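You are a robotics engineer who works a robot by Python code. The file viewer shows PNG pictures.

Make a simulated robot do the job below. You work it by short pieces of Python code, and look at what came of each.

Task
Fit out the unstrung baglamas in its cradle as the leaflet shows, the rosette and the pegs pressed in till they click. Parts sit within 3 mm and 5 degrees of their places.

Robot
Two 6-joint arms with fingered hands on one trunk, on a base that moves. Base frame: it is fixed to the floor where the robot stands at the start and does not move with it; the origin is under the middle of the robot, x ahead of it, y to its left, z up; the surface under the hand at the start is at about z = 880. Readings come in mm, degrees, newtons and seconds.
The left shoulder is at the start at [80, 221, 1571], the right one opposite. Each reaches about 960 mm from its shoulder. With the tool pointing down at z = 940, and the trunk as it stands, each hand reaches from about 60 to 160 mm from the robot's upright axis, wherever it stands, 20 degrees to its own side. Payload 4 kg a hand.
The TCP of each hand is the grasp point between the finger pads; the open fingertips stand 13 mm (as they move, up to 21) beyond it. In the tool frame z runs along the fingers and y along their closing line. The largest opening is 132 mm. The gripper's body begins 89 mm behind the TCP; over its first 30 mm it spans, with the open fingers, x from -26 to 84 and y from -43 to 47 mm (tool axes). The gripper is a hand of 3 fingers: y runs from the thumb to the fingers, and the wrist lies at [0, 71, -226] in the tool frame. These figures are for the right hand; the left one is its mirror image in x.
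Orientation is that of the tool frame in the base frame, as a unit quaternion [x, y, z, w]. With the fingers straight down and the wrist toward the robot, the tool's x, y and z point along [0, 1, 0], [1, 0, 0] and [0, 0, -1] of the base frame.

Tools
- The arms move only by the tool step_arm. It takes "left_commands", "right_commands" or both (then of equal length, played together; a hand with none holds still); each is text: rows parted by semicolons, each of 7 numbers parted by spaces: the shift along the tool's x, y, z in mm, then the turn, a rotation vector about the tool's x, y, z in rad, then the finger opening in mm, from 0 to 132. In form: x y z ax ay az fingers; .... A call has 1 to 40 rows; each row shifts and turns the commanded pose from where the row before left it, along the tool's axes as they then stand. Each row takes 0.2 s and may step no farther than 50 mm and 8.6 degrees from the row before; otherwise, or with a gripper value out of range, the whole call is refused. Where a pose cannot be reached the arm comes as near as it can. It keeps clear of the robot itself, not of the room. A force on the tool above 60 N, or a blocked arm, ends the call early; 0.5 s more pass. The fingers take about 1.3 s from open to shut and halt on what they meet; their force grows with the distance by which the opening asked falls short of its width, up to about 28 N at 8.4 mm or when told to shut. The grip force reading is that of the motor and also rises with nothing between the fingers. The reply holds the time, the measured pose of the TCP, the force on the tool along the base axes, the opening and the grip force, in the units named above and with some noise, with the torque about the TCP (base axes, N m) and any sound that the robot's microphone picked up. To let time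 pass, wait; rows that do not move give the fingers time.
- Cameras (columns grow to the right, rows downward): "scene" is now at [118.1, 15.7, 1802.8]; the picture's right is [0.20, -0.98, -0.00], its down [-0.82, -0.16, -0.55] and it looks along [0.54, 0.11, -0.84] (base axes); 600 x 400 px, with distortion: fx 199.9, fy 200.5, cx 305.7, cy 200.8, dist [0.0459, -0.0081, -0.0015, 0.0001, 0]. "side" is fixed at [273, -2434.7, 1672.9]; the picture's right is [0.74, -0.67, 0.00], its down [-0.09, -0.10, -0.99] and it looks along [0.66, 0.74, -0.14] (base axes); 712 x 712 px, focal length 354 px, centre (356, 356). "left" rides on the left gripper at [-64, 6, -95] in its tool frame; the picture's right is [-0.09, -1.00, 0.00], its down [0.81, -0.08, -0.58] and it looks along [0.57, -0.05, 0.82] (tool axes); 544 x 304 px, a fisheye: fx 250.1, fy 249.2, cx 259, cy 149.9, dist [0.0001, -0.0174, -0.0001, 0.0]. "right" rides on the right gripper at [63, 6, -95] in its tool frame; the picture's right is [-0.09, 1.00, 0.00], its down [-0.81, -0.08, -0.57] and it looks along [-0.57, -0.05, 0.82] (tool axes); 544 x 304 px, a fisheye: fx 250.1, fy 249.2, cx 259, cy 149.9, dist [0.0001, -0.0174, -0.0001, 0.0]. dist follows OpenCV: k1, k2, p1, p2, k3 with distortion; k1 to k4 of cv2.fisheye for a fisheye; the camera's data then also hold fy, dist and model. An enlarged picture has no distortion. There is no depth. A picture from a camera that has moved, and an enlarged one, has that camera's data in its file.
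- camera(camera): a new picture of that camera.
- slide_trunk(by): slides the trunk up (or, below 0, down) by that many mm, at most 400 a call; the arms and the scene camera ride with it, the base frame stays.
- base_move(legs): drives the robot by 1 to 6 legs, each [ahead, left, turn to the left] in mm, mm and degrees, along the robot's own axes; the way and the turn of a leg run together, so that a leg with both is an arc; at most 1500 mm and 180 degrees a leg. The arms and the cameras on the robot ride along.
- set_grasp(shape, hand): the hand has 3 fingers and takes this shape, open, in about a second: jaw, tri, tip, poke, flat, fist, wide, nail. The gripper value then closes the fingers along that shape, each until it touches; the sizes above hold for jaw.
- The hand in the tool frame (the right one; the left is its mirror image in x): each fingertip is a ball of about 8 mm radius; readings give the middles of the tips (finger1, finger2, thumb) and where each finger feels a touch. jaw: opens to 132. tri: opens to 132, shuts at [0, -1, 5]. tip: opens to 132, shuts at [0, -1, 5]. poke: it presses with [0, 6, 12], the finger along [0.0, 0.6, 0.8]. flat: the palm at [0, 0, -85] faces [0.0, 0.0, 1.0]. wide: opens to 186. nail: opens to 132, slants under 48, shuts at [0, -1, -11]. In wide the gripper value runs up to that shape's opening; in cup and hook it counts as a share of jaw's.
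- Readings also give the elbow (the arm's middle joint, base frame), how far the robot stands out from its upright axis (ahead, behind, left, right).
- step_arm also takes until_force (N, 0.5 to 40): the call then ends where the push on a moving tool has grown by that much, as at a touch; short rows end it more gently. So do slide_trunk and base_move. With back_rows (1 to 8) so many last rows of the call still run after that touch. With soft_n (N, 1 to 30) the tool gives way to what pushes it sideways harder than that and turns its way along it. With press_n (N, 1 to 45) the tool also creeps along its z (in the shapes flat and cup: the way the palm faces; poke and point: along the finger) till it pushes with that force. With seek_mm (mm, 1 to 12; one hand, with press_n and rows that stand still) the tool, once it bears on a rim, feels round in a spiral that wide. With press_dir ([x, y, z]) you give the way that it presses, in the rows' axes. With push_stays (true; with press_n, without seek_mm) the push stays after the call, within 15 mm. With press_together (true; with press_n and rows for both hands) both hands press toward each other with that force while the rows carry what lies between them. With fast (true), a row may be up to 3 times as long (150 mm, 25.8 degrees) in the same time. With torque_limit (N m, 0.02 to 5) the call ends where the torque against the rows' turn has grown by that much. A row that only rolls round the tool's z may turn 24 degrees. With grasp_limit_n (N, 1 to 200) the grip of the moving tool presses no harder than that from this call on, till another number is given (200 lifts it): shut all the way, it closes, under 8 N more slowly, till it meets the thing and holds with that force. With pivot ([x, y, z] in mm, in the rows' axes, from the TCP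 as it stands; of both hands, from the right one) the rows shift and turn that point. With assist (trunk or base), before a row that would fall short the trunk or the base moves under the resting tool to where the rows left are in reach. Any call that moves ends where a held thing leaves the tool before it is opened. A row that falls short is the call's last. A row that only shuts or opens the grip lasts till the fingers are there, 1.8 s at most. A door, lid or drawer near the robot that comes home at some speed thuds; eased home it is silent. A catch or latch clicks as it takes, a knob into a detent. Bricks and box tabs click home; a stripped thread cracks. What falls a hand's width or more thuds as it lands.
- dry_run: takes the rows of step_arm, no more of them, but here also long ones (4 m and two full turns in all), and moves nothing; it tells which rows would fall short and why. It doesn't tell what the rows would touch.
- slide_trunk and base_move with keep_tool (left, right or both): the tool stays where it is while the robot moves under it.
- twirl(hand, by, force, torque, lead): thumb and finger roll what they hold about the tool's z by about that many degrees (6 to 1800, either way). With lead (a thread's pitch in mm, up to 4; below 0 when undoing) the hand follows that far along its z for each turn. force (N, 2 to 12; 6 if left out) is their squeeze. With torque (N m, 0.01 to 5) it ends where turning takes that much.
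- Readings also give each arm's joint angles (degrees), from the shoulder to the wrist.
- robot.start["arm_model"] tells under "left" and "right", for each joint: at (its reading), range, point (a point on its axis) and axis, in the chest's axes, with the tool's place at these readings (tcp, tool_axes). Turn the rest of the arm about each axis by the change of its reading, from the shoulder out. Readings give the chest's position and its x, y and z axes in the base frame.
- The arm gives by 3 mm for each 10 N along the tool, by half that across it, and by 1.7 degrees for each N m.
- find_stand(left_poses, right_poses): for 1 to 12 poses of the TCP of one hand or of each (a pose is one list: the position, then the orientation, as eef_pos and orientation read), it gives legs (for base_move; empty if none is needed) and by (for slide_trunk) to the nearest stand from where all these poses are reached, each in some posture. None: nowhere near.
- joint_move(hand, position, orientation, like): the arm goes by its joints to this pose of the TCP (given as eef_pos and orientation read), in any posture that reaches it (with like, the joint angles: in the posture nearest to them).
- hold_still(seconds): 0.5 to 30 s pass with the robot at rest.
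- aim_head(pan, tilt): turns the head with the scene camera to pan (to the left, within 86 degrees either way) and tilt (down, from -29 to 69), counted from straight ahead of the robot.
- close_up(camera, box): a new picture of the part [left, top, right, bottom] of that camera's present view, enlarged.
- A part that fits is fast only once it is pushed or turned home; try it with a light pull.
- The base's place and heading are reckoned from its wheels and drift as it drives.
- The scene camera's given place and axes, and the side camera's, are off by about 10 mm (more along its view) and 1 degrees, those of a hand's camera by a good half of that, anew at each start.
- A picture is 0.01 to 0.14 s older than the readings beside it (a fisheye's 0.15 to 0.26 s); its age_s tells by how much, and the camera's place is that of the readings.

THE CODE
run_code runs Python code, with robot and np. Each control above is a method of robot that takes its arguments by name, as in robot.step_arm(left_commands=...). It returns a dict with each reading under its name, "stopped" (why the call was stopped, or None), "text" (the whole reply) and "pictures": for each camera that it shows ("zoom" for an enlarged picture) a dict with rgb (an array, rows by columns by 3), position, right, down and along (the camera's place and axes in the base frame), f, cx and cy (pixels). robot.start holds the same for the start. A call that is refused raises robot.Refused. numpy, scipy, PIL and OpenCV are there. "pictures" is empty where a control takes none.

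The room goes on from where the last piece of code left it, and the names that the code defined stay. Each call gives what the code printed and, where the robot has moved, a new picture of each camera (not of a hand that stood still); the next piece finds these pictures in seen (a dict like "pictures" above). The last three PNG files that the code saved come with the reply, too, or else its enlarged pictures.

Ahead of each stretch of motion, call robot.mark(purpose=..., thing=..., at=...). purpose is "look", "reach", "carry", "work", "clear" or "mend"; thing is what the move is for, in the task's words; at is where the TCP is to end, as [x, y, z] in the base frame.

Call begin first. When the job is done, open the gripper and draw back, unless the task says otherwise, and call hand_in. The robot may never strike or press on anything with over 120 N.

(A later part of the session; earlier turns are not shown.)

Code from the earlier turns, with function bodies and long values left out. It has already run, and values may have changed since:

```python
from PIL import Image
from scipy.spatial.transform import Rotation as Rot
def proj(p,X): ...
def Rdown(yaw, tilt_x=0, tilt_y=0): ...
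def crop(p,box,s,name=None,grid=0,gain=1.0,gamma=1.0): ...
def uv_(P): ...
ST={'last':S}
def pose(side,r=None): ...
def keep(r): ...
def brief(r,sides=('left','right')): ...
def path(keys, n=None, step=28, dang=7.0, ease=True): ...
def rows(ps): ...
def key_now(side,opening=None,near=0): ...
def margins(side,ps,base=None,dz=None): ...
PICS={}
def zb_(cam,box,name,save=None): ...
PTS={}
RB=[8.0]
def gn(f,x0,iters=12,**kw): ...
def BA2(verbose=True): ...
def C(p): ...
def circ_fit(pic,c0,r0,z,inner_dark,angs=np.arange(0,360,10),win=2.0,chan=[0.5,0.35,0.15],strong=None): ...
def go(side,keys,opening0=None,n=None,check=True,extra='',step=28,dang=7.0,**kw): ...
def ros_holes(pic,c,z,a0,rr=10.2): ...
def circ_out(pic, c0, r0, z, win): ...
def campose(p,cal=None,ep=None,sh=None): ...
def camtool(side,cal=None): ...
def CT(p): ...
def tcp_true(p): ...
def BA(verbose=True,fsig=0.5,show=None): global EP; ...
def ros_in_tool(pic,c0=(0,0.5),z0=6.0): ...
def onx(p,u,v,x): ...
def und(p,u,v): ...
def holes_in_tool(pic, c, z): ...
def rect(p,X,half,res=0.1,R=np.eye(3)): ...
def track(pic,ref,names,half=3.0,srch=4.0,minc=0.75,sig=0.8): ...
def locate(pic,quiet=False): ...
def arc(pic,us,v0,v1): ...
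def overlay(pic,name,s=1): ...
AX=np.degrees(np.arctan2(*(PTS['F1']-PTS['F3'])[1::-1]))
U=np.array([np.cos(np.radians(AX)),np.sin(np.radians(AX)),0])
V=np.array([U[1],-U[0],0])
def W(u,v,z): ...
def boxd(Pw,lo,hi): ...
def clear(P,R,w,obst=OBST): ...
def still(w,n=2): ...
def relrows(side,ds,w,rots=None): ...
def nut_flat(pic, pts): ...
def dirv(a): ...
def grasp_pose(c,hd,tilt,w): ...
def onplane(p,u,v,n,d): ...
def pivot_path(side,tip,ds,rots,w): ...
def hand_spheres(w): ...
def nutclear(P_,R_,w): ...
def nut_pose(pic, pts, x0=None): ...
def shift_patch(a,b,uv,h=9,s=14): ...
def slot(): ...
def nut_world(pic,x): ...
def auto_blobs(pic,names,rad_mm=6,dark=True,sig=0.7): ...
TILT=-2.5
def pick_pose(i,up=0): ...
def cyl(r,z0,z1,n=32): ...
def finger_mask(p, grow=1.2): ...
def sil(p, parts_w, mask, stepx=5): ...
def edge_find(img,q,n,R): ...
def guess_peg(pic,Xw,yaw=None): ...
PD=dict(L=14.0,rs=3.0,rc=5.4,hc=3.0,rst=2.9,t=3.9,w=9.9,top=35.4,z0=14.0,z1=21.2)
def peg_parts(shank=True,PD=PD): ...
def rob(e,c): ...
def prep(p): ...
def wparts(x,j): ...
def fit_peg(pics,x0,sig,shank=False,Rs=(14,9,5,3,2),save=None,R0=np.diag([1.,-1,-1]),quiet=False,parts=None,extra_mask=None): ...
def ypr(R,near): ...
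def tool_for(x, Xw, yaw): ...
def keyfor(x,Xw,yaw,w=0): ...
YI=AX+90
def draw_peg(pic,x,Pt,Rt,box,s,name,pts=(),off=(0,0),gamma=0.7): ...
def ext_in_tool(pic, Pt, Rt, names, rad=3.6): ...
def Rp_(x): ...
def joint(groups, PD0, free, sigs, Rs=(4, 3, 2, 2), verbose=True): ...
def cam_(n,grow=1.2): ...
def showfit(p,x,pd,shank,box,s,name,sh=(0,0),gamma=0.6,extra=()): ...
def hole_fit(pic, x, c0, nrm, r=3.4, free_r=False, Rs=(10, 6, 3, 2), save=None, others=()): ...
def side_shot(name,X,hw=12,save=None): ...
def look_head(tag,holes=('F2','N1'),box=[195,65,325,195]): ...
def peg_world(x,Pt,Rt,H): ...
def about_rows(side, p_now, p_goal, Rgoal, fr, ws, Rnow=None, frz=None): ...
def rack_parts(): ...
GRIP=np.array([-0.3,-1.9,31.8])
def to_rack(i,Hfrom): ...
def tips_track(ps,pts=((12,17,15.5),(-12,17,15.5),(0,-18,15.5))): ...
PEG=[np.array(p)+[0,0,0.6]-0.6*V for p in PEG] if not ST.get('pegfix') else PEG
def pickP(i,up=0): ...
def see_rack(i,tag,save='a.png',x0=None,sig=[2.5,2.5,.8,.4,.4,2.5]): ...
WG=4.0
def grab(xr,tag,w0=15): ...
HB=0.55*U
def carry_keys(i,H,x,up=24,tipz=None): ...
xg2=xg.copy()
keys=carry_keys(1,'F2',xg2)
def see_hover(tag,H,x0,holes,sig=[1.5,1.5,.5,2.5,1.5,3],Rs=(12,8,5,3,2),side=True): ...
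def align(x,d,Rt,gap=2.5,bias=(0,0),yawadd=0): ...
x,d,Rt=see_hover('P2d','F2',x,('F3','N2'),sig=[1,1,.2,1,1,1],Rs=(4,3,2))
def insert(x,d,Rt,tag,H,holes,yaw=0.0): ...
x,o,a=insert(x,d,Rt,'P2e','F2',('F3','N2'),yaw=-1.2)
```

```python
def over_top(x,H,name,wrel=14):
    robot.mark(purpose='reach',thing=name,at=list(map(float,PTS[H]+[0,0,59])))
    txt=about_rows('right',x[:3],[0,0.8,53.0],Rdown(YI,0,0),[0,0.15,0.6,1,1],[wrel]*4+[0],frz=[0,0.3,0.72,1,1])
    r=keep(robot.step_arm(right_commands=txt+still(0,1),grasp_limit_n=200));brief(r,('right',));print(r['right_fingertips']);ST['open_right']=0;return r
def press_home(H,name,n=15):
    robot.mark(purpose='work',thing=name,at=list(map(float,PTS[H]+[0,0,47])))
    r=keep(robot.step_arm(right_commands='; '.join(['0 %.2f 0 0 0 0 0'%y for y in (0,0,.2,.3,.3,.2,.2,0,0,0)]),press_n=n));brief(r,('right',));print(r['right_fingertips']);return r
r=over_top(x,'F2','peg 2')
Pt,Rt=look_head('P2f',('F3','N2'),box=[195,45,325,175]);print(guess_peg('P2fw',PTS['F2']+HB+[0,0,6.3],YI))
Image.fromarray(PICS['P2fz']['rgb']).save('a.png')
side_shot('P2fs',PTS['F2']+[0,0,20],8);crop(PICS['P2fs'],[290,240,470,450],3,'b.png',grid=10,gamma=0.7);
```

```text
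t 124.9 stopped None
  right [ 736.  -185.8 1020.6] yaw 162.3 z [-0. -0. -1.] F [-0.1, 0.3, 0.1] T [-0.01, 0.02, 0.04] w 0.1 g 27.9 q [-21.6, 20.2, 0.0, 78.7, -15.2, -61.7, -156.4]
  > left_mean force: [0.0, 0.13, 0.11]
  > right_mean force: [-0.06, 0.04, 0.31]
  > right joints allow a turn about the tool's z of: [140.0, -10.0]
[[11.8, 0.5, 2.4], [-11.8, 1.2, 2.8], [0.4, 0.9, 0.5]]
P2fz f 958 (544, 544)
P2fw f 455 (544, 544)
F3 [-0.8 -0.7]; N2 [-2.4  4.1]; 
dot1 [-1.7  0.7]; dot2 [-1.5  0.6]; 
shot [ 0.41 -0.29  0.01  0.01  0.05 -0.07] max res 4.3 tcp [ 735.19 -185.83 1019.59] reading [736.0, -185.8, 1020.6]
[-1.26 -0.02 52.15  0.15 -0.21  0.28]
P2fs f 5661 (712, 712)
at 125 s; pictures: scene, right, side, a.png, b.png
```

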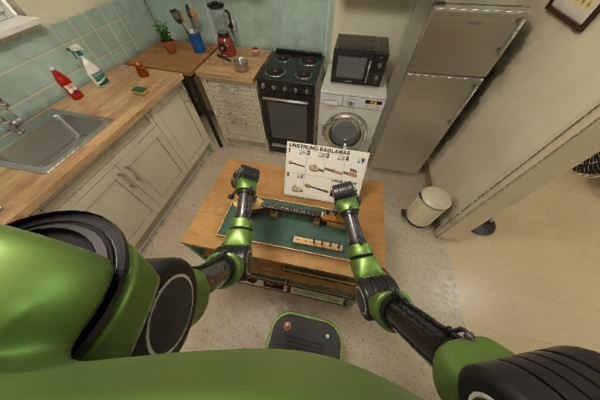

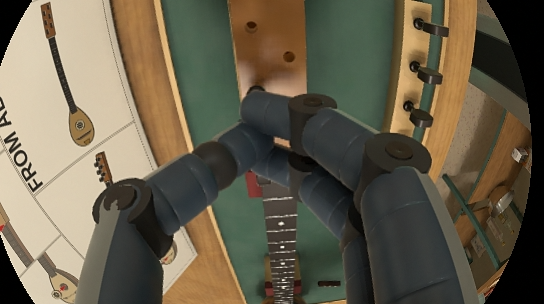

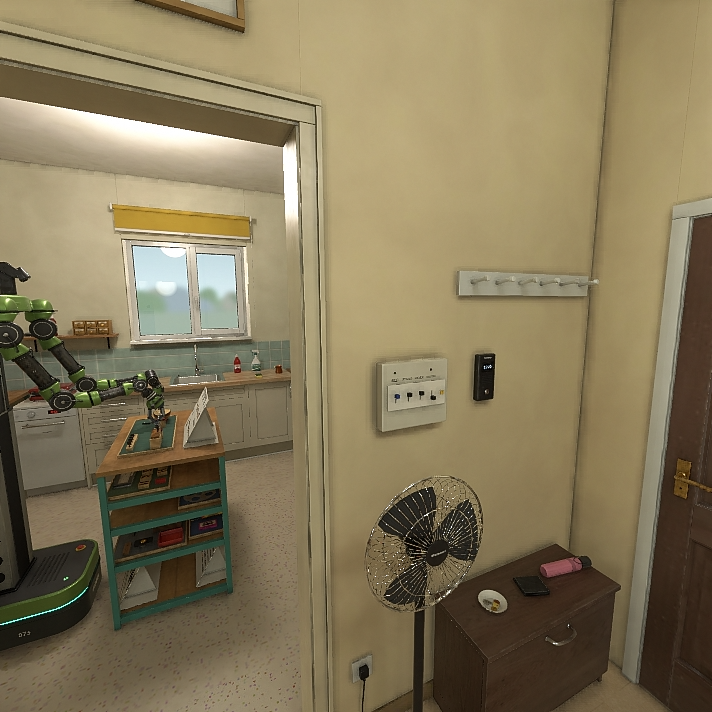

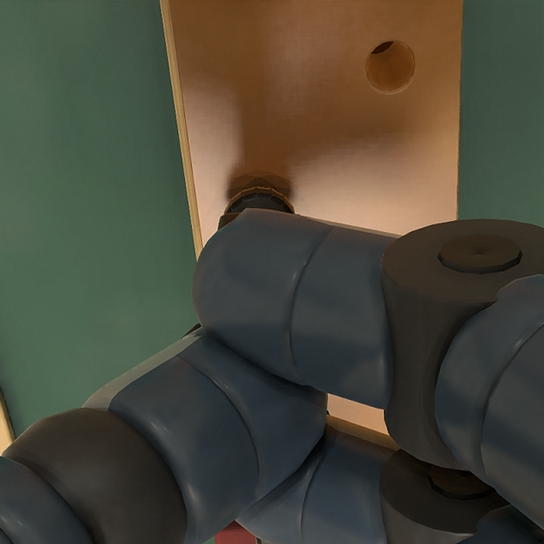

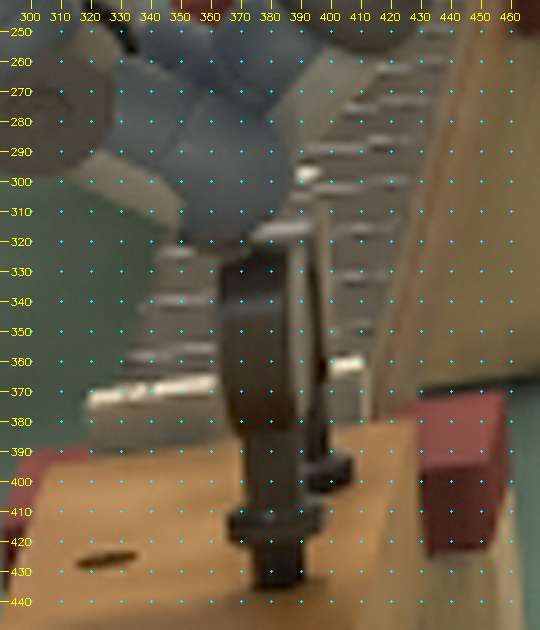

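```python
def press_home(H,name,n=15,dx=0,dy=0):
    robot.mark(purpose='work',thing=name,at=list(map(float,PTS[H]+[0,0,47])))
    r=keep(robot.step_arm(right_commands='%.2f %.2f 0 0 0 0 0; '%(dx,dy)+'; '.join(['0 %.2f 0 0 0 0 0'%y for y in (0,0,.2,.3,.3,.2,0,0,0)]),press_n=n));brief(r,('right',));print(r['right_fingertips']);return r
r=press_home('F2','peg 2',dx=-1.0,dy=-1.3)
side_shot('P2gs',PTS['F2']+[0,0,20],8);crop(PICS['P2gs'],[290,240,470,450],3,'b.png',grid=10,gamma=0.7);
```

```text
t 127.1 stopped None
  right [ 736.3 -185.3 1009.6] yaw 162.3 z [ 0. -0. -1.] F [-0.3, 0.5, 9.0] T [-0.02, 0.06, -0.02] w 0.1 g 27.8 q [-21.6, 20.5, 0.0, 76.3, -15.6, -59.5, -155.7]
  > left_mean force: [-0.54, 0.1, 0.19]
  > right_mean force: [-1.1, 0.35, 11.03]
  > right joints allow a turn about the tool's z of: [120.0, -10.0]
  > heard: snap
[[11.8, 0.5, 2.4], [-11.2, -0.1, 3.0], [0.0, 1.8, -0.5]]
P2gs f 5661 (712, 712)
at 127 s; pictures: scene, right, side, b.png
```

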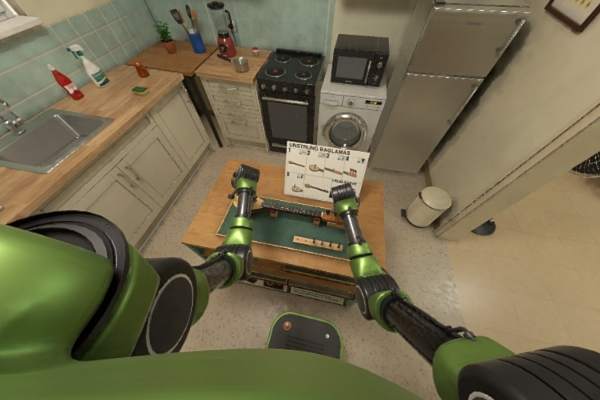

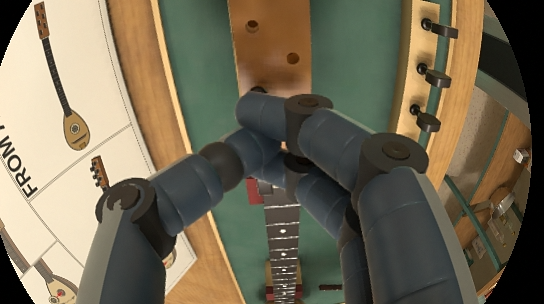

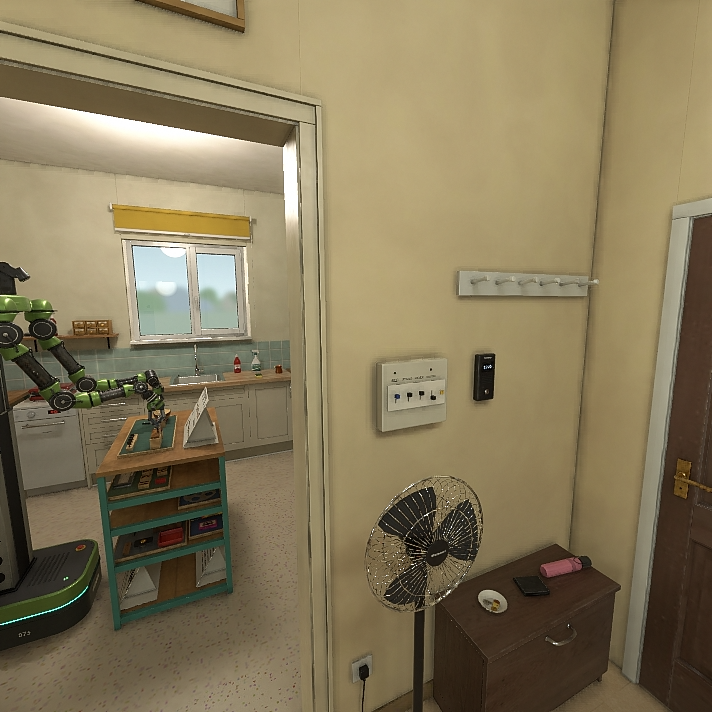

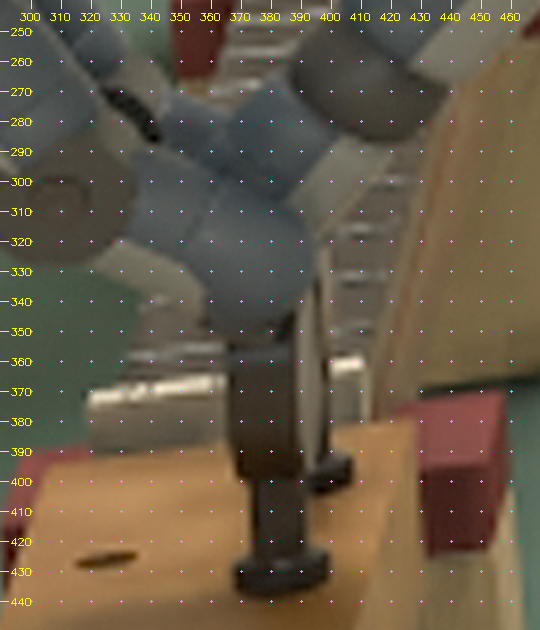

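```python
def lift_check(H,name,tag,holes):
    robot.mark(purpose='clear',thing=name,at=list(map(float,PTS[H]+[0,0,62])))
    r=keep(robot.step_arm(right_commands=relrows('right',[[0,0,7],[0,0,9],[0,0,3]],[0,0,15])+still(15,1)));brief(r,('right',));ST['open_right']=15
    Pt,Rt=look_head(tag,holes,box=[195,45,325,175])
    x=fit_peg([tag+'z'],guess_peg(tag+'w',PTS[H]+HB,YI),[1,1,.7,3,3,4],shank=False,Rs=(14,10,8,4,3,2),save='a.png');o,a=peg_world(x,Pt,Rt,H)
    return x,o,a
x,o,a=lift_check('F2','peg 2','P2h',('F3','N2'))
```

```text
t 128.3 stopped None
  right [ 736.3 -185.8 1023.5] yaw 162.3 z [-0. -0. -1.] F [0.0, 0.1, 0.3] T [-0.01, 0.0, 0.0] w 15.1 g 0.1 q [-21.6, 20.4, 0.0, 79.0, -15.2, -62.1, -156.5]
  > right joints allow a turn about the tool's z of: [150.0, -10.0]
P2hz f 958 (544, 544)
P2hw f 455 (544, 544)
F3 [-3.6 -1.5]; N2 [-4.7  2.7]; 
dot1 [-3.  0.]; dot2 [-2.7  0. ]; 
shot [ 1.08 -0.06  0.   -0.01  0.06 -0.04] max res 3.6 tcp [ 735.47 -185.2  1022.73] reading [736.3, -185.8, 1023.5]
peg [-0.8  -0.2  61.62 -0.84 -0.05  3.02] +- [0.22 0.07 0.6  0.17 0.41 0.31] res 0.21 n 102
collar - hole: u 0.72 v 0.30 z -0.02; yaw err -2.7, lean [-0.91  0.22]
at 128 s; pictures: scene, right, side, a.png
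```

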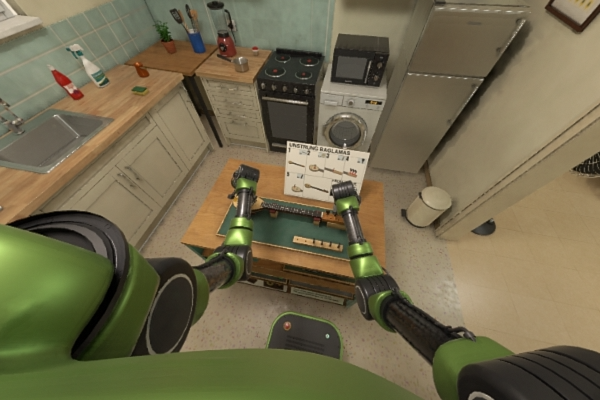

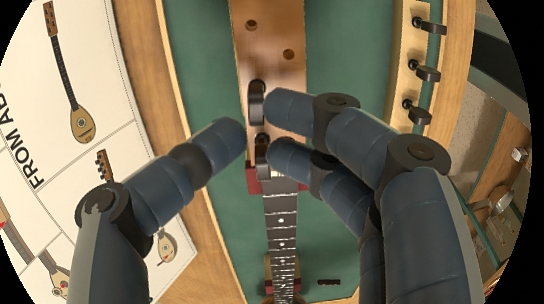

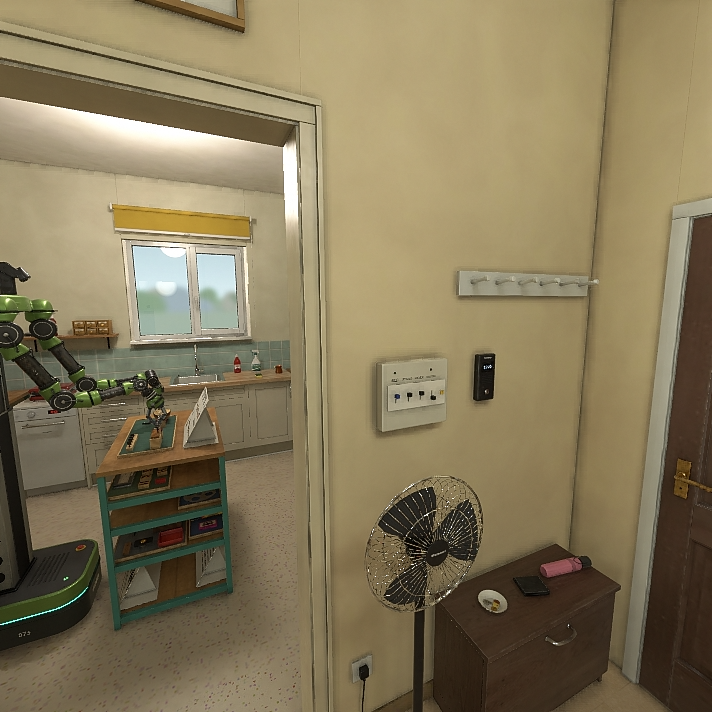

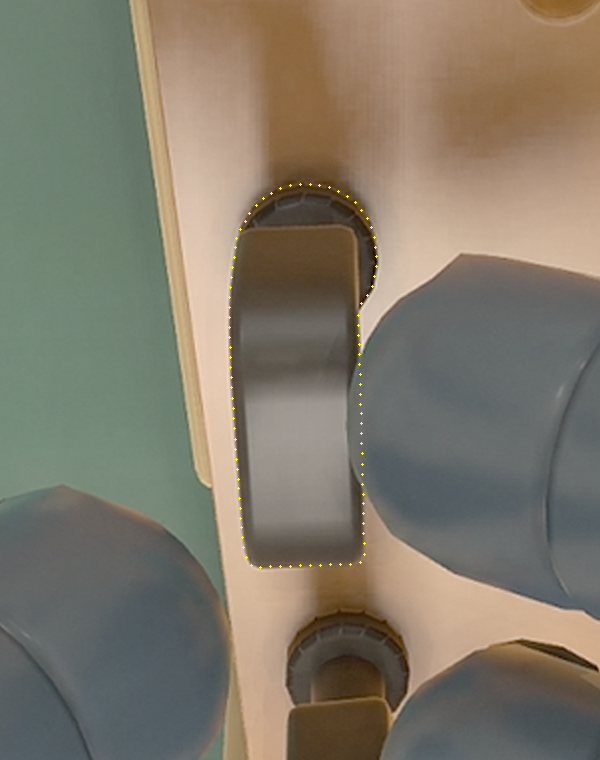

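```python
def to_rack(i):
    Pn=pose('right')[0];u0,v0=uv_(Pn)[:2];e=pickP(i,0);u1,v1=uv_(e)[:2]
    return [(W(u0+(u1-u0)*0.25,v0-45,1024),140,-1,0,15),(W(u0+(u1-u0)*0.85,v1+22,985),90,TILT,0,15),(pickP(i,22),AX+1,TILT,0,15),(pickP(i,9),AX,TILT,0,15)]
keys=to_rack(2);ps=path([key_now('right',15,near=160)]+keys);m=margins('right',ps);print(m);tips_track(ps[-6:])
assert m[0].min()>=2
robot.mark(purpose='reach',thing='peg 3',at=list(map(float,pickP(2))))
r=go('right',keys,opening0=15,extra=still(15,2))
xr=see_rack(2,'P3a')
```

```text
(array([15., 20., 25., 30., 36., 40., 36., 32., 28., 24., 20., 16., 13., 10.,  7.,  5.,  4.,  5.,  6.]), array([ -39.,   23.,    0.,   63.,  -30., -109.,  -55.]))
88 [(135, 619, 968), (142, 642, 968), (105, 640, 967)]
82 [(142, 612, 963), (146, 635, 963), (109, 629, 961)]
77 [(147, 606, 957), (149, 630, 957), (113, 621, 955)]
73 [(149, 603, 950), (150, 627, 950), (115, 616, 949)]
72 [(150, 604, 943), (150, 628, 943), (115, 616, 941)]
72 [(150, 604, 935), (150, 628, 935), (115, 616, 934)]
t 132.3 stopped None
  right [627.4 -61.7 949.5] yaw 72.3 z [ 0.01  0.04 -1.  ] F [0.3, -0.8, 0.8] T [-0.03, 0.01, 0.02] w 15.2 g 0.2 q [-39.6, 22.9, 0.0, 63.2, -30.1, -108.9, -55.0]
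  > left_mean force: [0.15, 0.04, 0.05]
  > right_mean force: [0.14, 0.16, 0.47]
  > right joints allow a turn about the tool's z of: [20.0, -110.0]
  rows 18 min margin 4.0 err [ 0.91  1.84 -0.58] tips [[12.6, 15.2, 5.5], [-11.6, 16.5, 4.8], [-0.5, -16.6, 3.8]]
P3a f 1067 (544, 544)
guess [-1.27 -4.02 39.65  2.51  0.07  0.15]
peg [-0.35 -5.2  40.51  2.55  0.18  0.68] +- [0.17 0.06 0.42 0.13 0.33 0.24] res 0.36 n 121
  peg - map [-1.15 -0.91 -0.91]
at 132 s; pictures: scene, right, side, a.png
```

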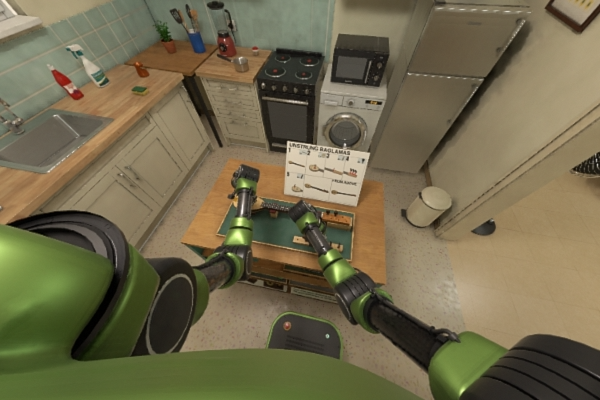

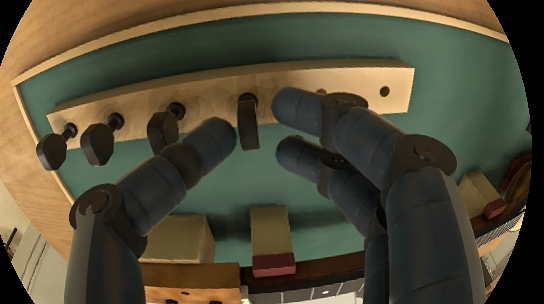

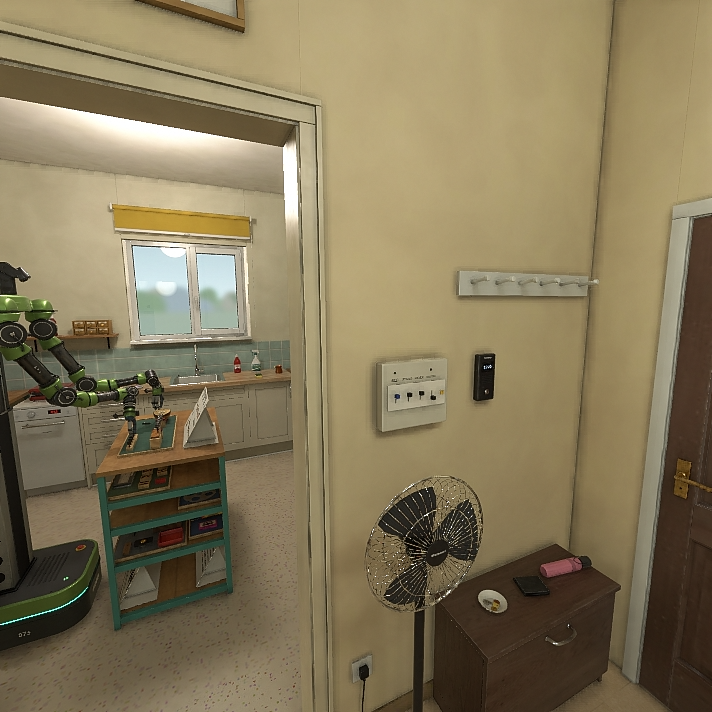

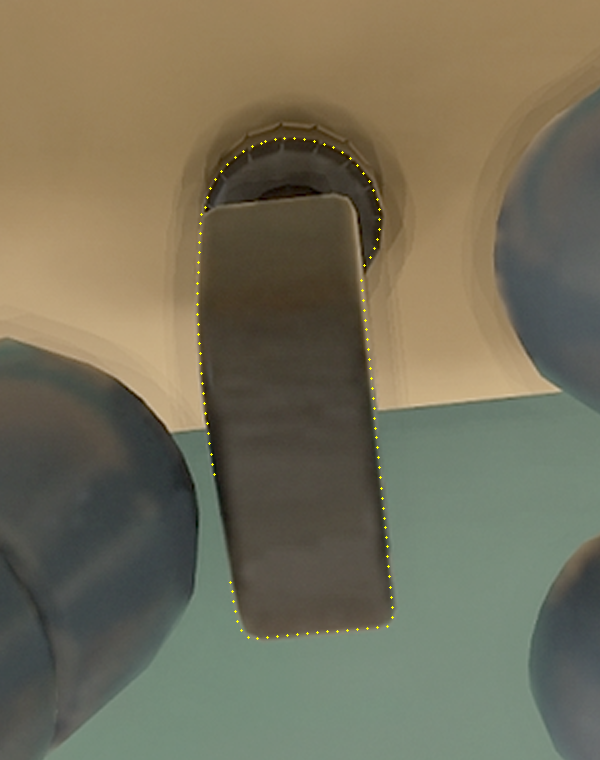

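```python
def down(xr,i,tag,comp=(1.0,-0.6)):
    d=xr[:3]-GRIP+[comp[0],comp[1],0]
    txt='%.2f %.2f %.2f 0 0 0 15; %.2f %.2f %.2f 0 0 0 15'%(d[0]*.8,d[1]*.8,d[2]*0.5,d[0]*.2,d[1]*.2,d[2]*0.5)+still(15,1)
    r=keep(robot.step_arm(right_commands=txt));brief(r,('right',))
    return see_rack(i,tag,x0=np.r_[GRIP,xr[3:]],sig=[2,2,.8,.3,.3,1.5])
xr=down(xr,2,'P3b')
```

```text
t 133.1 stopped None
  right [624.3 -64.7 942.1] yaw 72.3 z [ 0.01  0.04 -1.  ] F [1.0, -0.4, 0.4] T [0.0, -0.04, -0.01] w 15.2 g 0.1 q [-39.4, 22.6, 0.0, 62.3, -30.0, -107.7, -54.6]
  > right joints allow a turn about the tool's z of: [20.0, -110.0]
P3b f 1067 (544, 544)
guess [-0.3  -1.9  31.8   2.55  0.18  0.68]
peg [-1.44 -1.51 32.18  2.6   0.35 -0.02] +- [0.11 0.05 0.23 0.09 0.21 0.2 ] res 0.23 n 140
  peg - map [-1.43 -0.79  0.04]
at 133 s; pictures: scene, right, side, a.png
```

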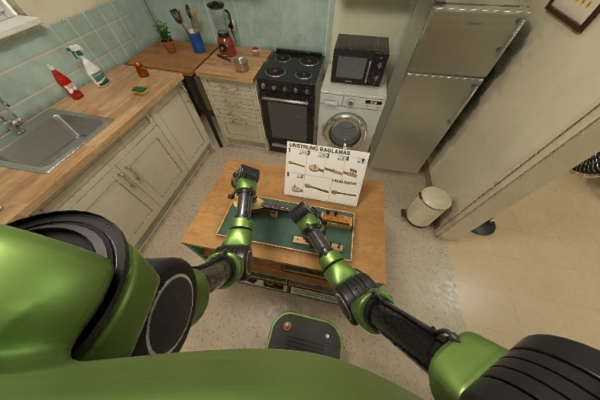

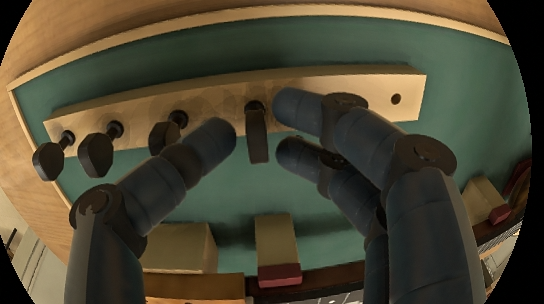

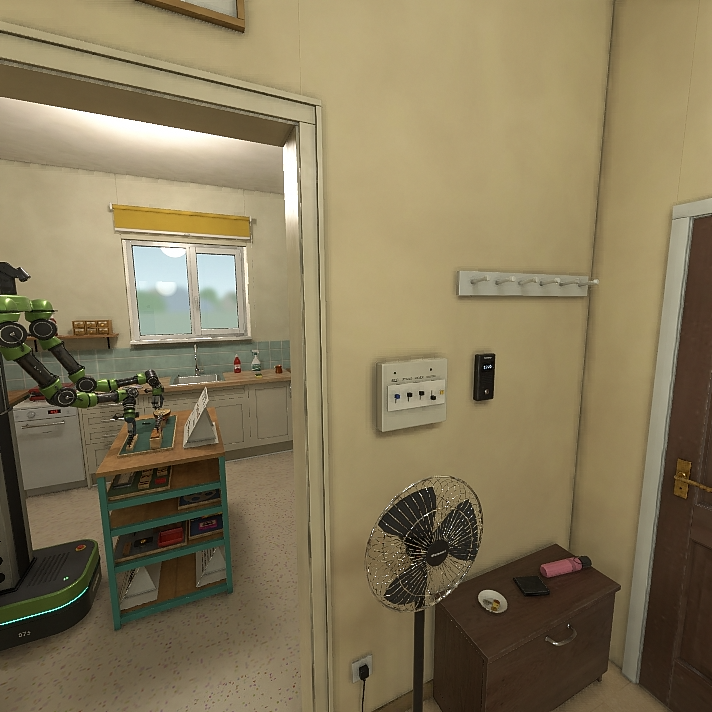

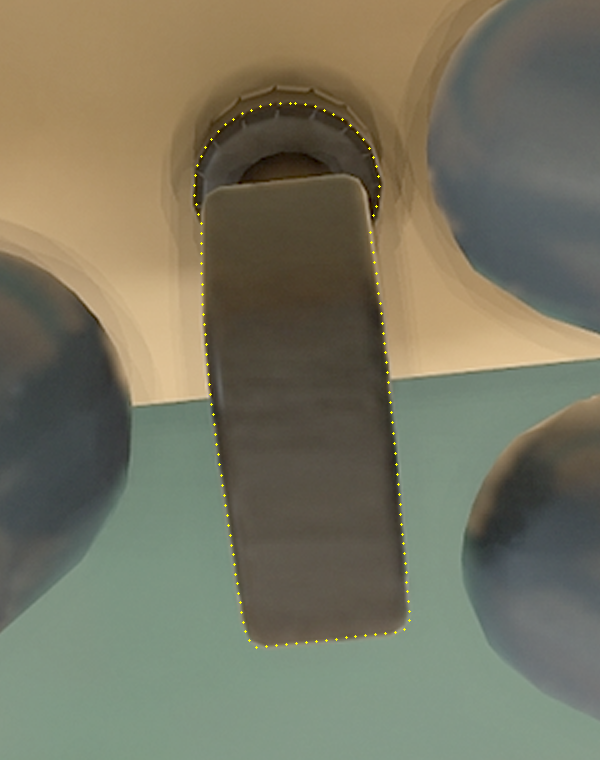

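```python
def close_on(xr,tag):
    d=xr[:3]-GRIP;d=np.where(np.abs(d)>0.6,d,0)
    r=keep(robot.step_arm(right_commands='%.2f %.2f %.2f 0 0 0 15; 0 0 0 0 0 0 10; 0 0 0 0 0 0 %g'%(*d,WG)+still(WG,2),grasp_limit_n=8));brief(r,('right',));print(r['right_fingertips']);ST['open_right']=WG
    zb_('right',[200,65,320,185],tag)
    return fit_peg([tag],np.r_[xr[:3]-d,xr[3:]],[1.5,1.5,.6,1.5,1,5],Rs=(14,9,5,3,2),parts=rack_parts(),save='a.png')
xg=close_on(xr,'P3c')
keys=carry_keys(2,'F3',xg);ps=path([key_now('right',WG,near=72)]+keys);print(margins('right',ps));tips_track(ps,((0,-3.5,47.5),(12,11,15.5),(-12,11,15.5),(0,-12,15.5)))
```

```text
t 134.8 stopped None
  right [625.1 -65.7 940.8] yaw 72.3 z [ 0.01  0.04 -1.  ] F [0.0, -0.1, -0.1] T [0.01, -0.01, 0.01] w 10.1 g 8.1 q [-39.2, 22.6, 0.0, 62.2, -30.0, -107.6, -54.7]
  > left_mean force: [-0.09, -0.06, -0.32]
  > right_mean force: [-0.11, 0.05, 0.07]
  > right_touch: [[8.3, 5.1, 3.5], [-11.3, 3.8, 4.1], [0.1, -4.5, 3.4]]
  > right joints allow a turn about the tool's z of: [20.0, -110.0]
[[12.5, 10.3, 4.8], [-12.9, 9.4, 4.0], [0.0, -10.6, 3.5]]
P3c f 1067 (544, 544)
peg [-0.99 -0.78 31.13  0.12  2.46  3.9 ] +- [0.2  0.11 0.41 0.17 0.48 0.3 ] res 0.2 n 66
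(array([ 8.,  7.,  6.,  4.,  4.,  7., 10., 13., 16., 20., 25., 30., 34., 39., 42., 35., 28., 22., 16., 10.,  5.]), array([ -16.,   18.,    0.,   81.,   -6.,  -59., -167.]))
72 [(128, 615, 893), (141, 603, 926), (141, 627, 926), (118, 615, 925)]
72 [(128, 615, 899), (141, 603, 932), (141, 627, 932), (118, 615, 931)]
72 [(128, 615, 907), (141, 603, 939), (141, 627, 939), (118, 615, 938)]
72 [(128, 615, 915), (141, 603, 948), (141, 627, 948), (118, 615, 947)]
74 [(127, 619, 923), (140, 607, 955), (141, 631, 955), (117, 620, 954)]
80 [(124, 630, 930), (135, 617, 963), (138, 641, 963), (114, 632, 962)]
86 [(118, 643, 937), (128, 628, 969), (134, 651, 969), (108, 645, 968)]
92 [(111, 652, 943), (119, 636, 975), (127, 659, 976), (101, 655, 975)]
99 [(100, 661, 949), (107, 644, 982), (117, 666, 982), (91, 665, 981)]
105 [(88, 670, 956), (92, 653, 988), (105, 673, 988), (79, 675, 988)]
112 [(74, 680, 962), (76, 661, 994), (92, 680, 994), (66, 685, 994)]
119 [(60, 690, 967), (60, 670, 999), (78, 687, 999), (53, 695, 999)]
125 [(48, 699, 970), (46, 679, 1002), (65, 694, 1003), (42, 705, 1002)]
132 [(38, 708, 972), (34, 688, 1004), (55, 700, 1005), (33, 714, 1004)]
138 [(31, 716, 973), (25, 697, 1004), (47, 707, 1005), (26, 723, 1005)]
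144 [(26, 724, 973), (18, 706, 1004), (40, 714, 1005), (22, 732, 1005)]
149 [(21, 732, 972), (12, 715, 1004), (35, 721, 1005), (18, 740, 1004)]
154 [(18, 740, 972), (7, 724, 1003), (30, 727, 1004), (15, 748, 1004)]
159 [(15, 747, 971), (3, 732, 1002), (27, 734, 1004), (13, 756, 1003)]
163 [(13, 754, 970), (0, 739, 1001), (24, 739, 1002), (12, 762, 1002)]
166 [(12, 759, 969), (-2, 746, 1000), (22, 744, 1001), (11, 768, 1001)]
at 135 s; pictures: scene, right, side, a.png
```

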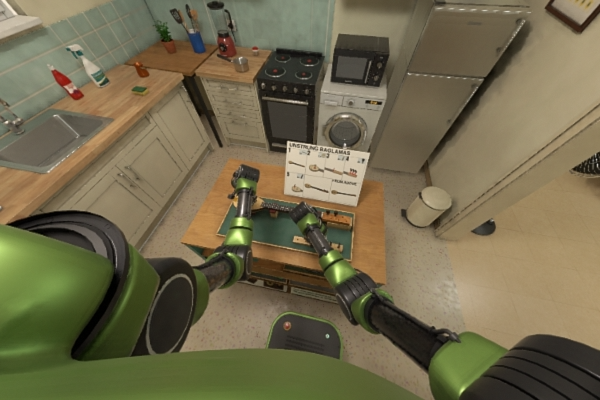

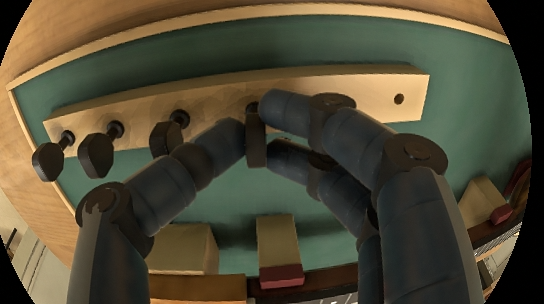

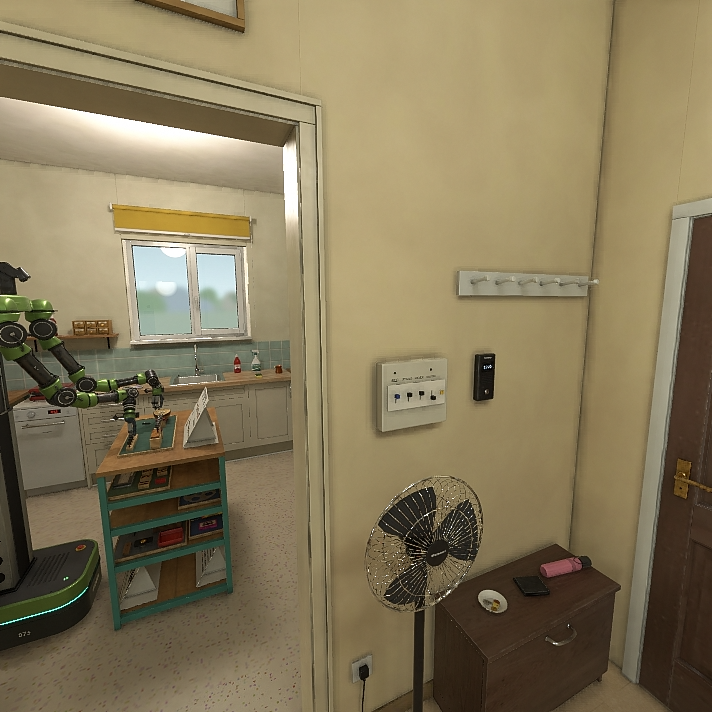

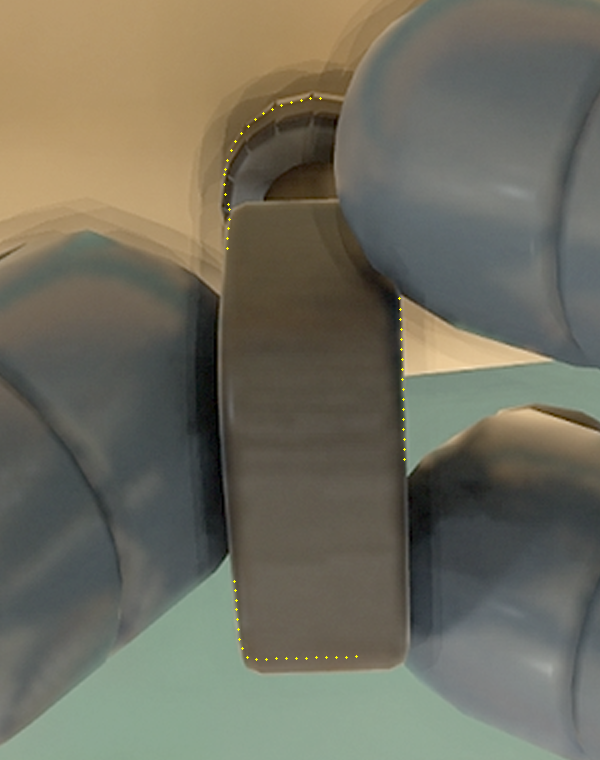

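```python
xg=fit_peg(['P3c'],[-1.9,-0.8,31.3,0.2,0.3,3.9],[1.5,1.5,.6,1.5,.7,5],Rs=(5,3,2),parts=rack_parts())
def go2(side,keys,Ptrue=None,**kw):
    # as go, but reckoned from a start pose found in the pictures
    if Ptrue is not None:
        off=pose(side)[0]-Ptrue;keys=[(np.array(k[0])+off,*k[1:]) for k in keys]
    return go(side,keys,**kw)
def carry(i,H,xg,name):
    Pt,Rt=pose('right');Ptrue=PEG[i]+RB-Rt@xg[:3]
    keys=carry_keys(i,H,xg);off=Pt-Ptrue;off[2]=0;print('off',off)
    keys[-1]=(keys[-1][0]+off*0.7,*keys[-1][1:])
    robot.mark(purpose='carry',thing=name,at=list(map(float,PTS[H]+[0,0,36])))
    return go('right',keys,opening0=WG,extra=still(WG,2))
RB=-1.2*U-0.6*V
r=carry(2,'F3',xg,'peg 3')
x,d,Rt=see_hover('P3d','F3',xg,('N3',))
```

```text
peg [-1.69 -1.02 30.5   0.55  1.54  3.62] +- [0.2  0.1  0.4  0.15 0.39 0.32] res 0.22 n 65
off [ 1.17 -0.82  0.  ]
t 140.0 stopped None
  right [ 723.6 -224.6 1015.8] yaw 165.4 z [ 0.    0.03 -1.  ] F [-0.2, 0.6, -0.1] T [-0.01, 0.02, 0.0] w 10.0 g 8.2 q [-16.1, 17.7, 0.0, 81.6, -7.7, -60.2, -165.6]
  > left_mean force: [0.09, 0.28, 0.14]
  > right_mean force: [0.05, 0.31, -0.05]
  > right_touch: [[7.8, 4.2, 3.8], [-11.1, 4.1, 4.4], [-0.8, -3.9, 3.1]]
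  > right joints allow a turn about the tool's z of: [140.0, 0.0]
  rows 20 min margin 4.0 err [ 0.41 -0.86  0.21] tips [[12.5, 10.3, 4.8], [-12.9, 9.4, 4.0], [-0.4, -10.5, 2.3]]
P3dz f 971 (544, 544)
P3dw f 455 (544, 544)
N3 [-1.5  3. ]; 
dot1 [-0.3 -0.3]; 
shot [ 0.23 -0.44 -1.04 -0.01 -0.    0.02] max res 1.2 tcp [ 722.13 -225.03 1016.07] reading [723.6, -224.6, 1015.8]
peg [-1.67 -1.28 30.12  1.54  1.36  4.21] +- [0.23 0.06 0.41 0.1  0.29 0.38] res 0.21 n 69
hole [-2.36 -0.85 55.  ] r 3.46 n 26 moved [ 0.53 -0.02]
tip->hole u 1.27 v -0.98 z -8.66; yaw err -1.0 lean [ 1.09 -0.22]
P3ds f 5661 (712, 712)
at 140 s; pictures: scene, right, side, a.png, b.png
```

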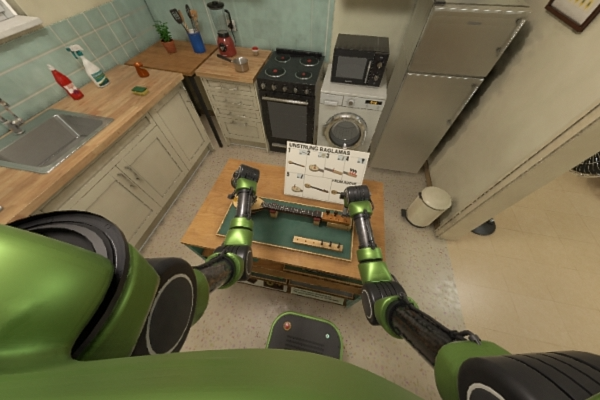

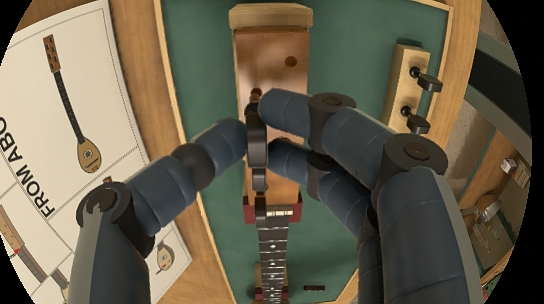

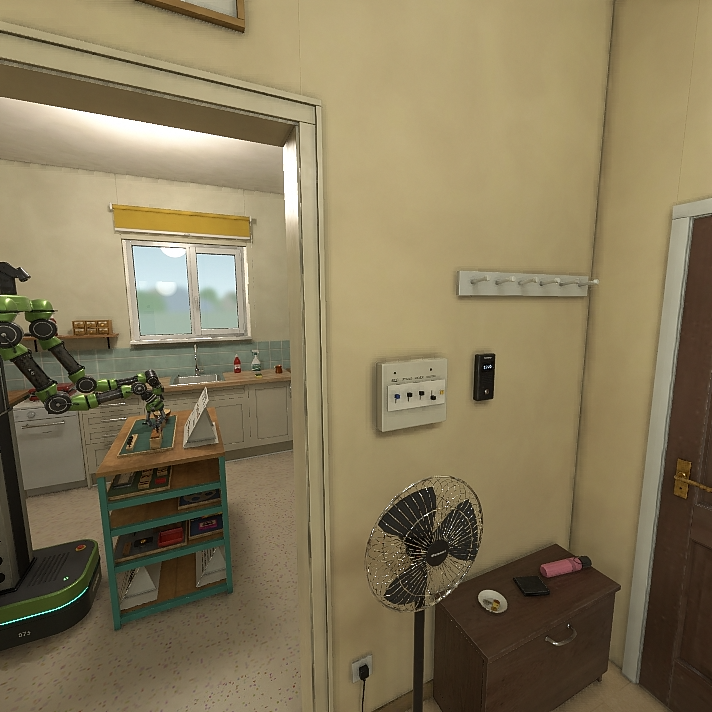

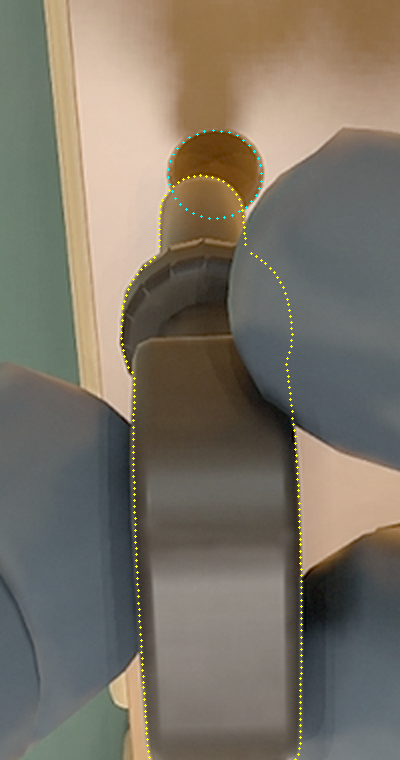

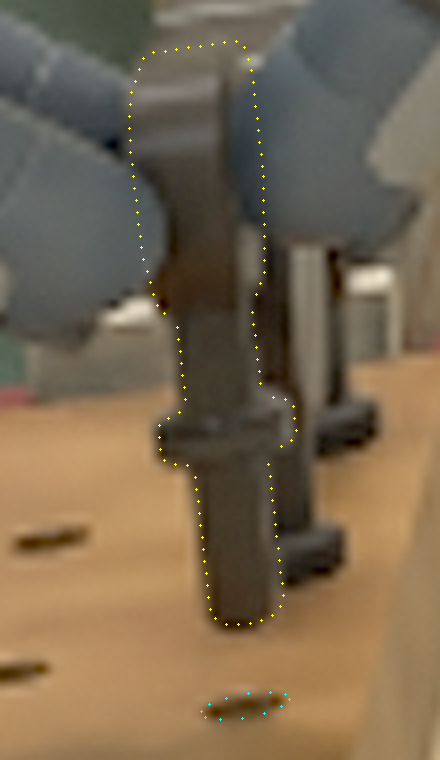

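```python
r=align(x,d,Rt,bias=(0,-0.6),yawadd=0.3)
x,d,Rt=see_hover('P3e','F3',x,('N3',),sig=[1,1,.2,1,1,1],Rs=(4,3,2))
```

```text
t 140.8 stopped None
  right [ 721.7 -221.5 1009.5] yaw 166.4 z [-0.02  0.03 -1.  ] F [-0.5, 0.6, 0.5] T [0.0, 0.0, 0.0] w 10.0 g 7.9 q [-16.1, 18.3, 0.0, 80.0, -6.9, -60.3, -166.8]
  > left_mean force: [-0.3, -0.31, 0.19]
  > right_mean force: [0.27, 0.2, -0.18]
  > right_touch: [[7.7, 5.5, 3.6], [-11.7, 3.4, 4.9], [0.5, -3.6, 2.5]]
  > right joints allow a turn about the tool's z of: [160.0, 0.0]
P3ez f 971 (544, 544)
P3ew f 455 (544, 544)
N3 [-1.7  5. ]; 
dot1 [-0.8  1.4]; 
shot [ 0.33 -1.01 -0.75  0.02  0.01 -0.  ] max res 1.1 tcp [ 720.79 -222.54 1009.8 ] reading [721.7, -221.5, 1009.5]
peg [-1.64 -1.3  30.04  1.48  1.3   4.62] +- [0.12 0.05 0.19 0.1  0.2  0.34] res 0.22 n 72
hole [-0.53 -3.89 48.59] r 3.46 n 38 moved [0.57 0.03]
tip->hole u -0.50 v 2.16 z -2.44; yaw err -0.3 lean [-0.22 -0.  ]
P3es f 5661 (712, 712)
at 141 s; pictures: scene, right, side, a.png, b.png
```

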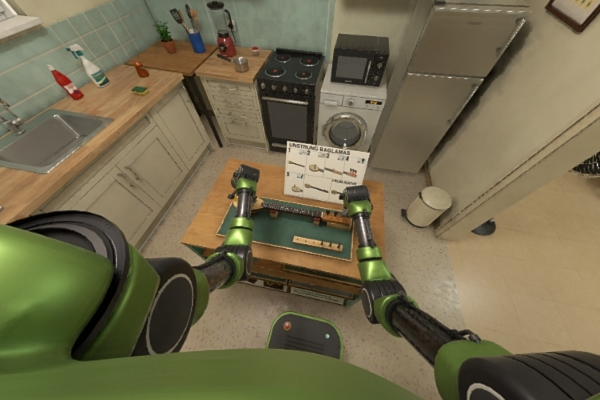

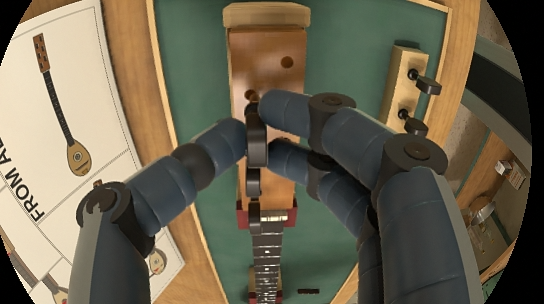

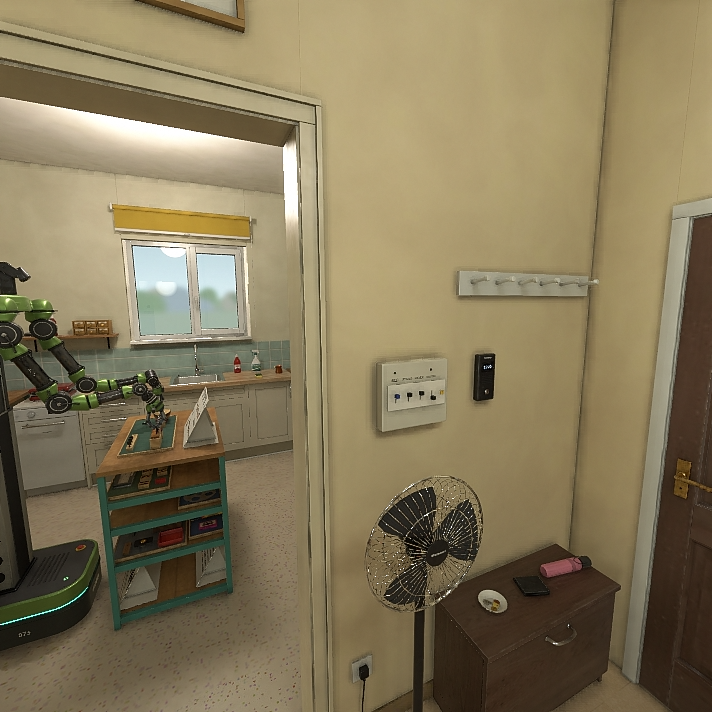

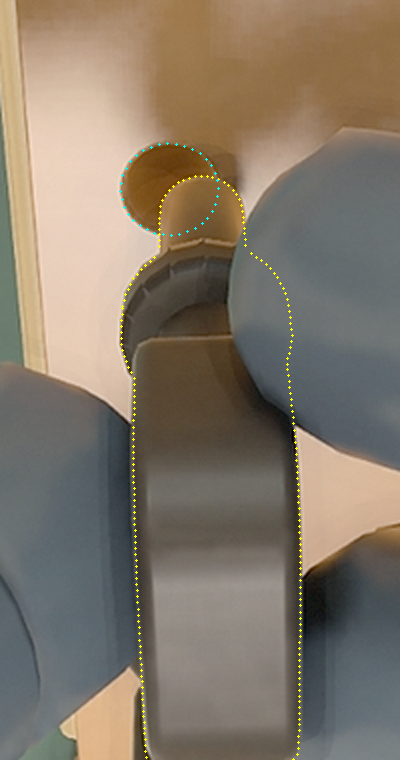

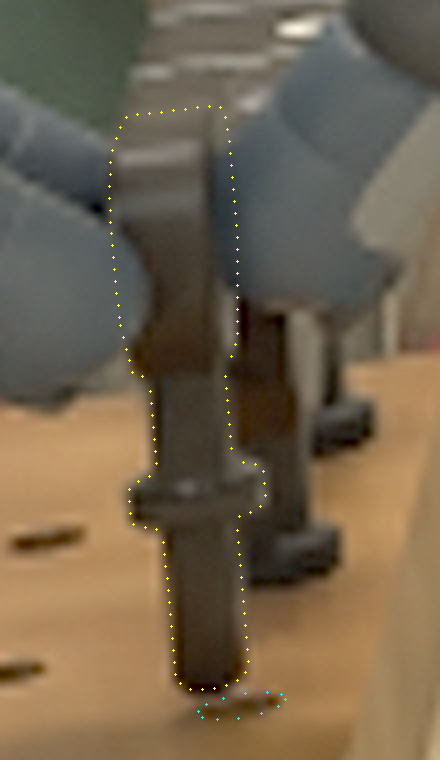

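```python
def nudge(d,dz=-0.6,k=1.0):
    r=keep(robot.step_arm(right_commands=relrows('right',[d*[k,k,0]+[0,0,dz]],WG)+still(WG,2)));brief(r,('right',));return r
r=nudge(d,-0.7,0.9)
x,d,Rt=see_hover('P3f','F3',x,('N3',),sig=[1,1,.2,1,1,1],Rs=(4,3,2))
```

```text
t 141.5 stopped None
  right [ 724.  -223.2 1008.5] yaw 166.4 z [-0.02  0.03 -1.  ] F [-0.5, 0.0, -0.5] T [-0.01, 0.0, -0.03] w 9.4 g 7.6 q [-15.9, 18.7, 0.0, 79.2, -6.8, -59.8, -167.0]
  > left_mean force: [0.03, 0.36, -0.18]
  > right_mean force: [-0.03, -0.28, -0.09]
  > right_touch: [[7.7, 4.7, 3.7], [-11.2, 4.5, 3.6], [-0.9, -2.6, 3.2]]
  > right joints allow a turn about the tool's z of: [150.0, 0.0]
P3fz f 971 (544, 544)
P3fw f 455 (544, 544)
N3 [-4.3  4.7]; 
dot1 [-2.5  2.1]; 
shot [ 1.04 -1.05 -0.32  0.03  0.04 -0.01] max res 1.2 tcp [ 722.36 -223.87 1007.78] reading [724.0, -223.2, 1008.5]
peg [-1.64 -1.29 29.98  1.59  1.24  4.17] +- [0.12 0.05 0.19 0.1  0.2  0.32] res 0.16 n 69
hole [-1.29 -1.99 46.64] r 3.47 n 29 moved [0.79 0.01]
tip->hole u 0.05 v 0.24 z -0.47; yaw err 0.2 lean [-0.11 -0.05]
P3fs f 5661 (712, 712)
at 142 s; pictures: scene, side, a.png, b.png
```

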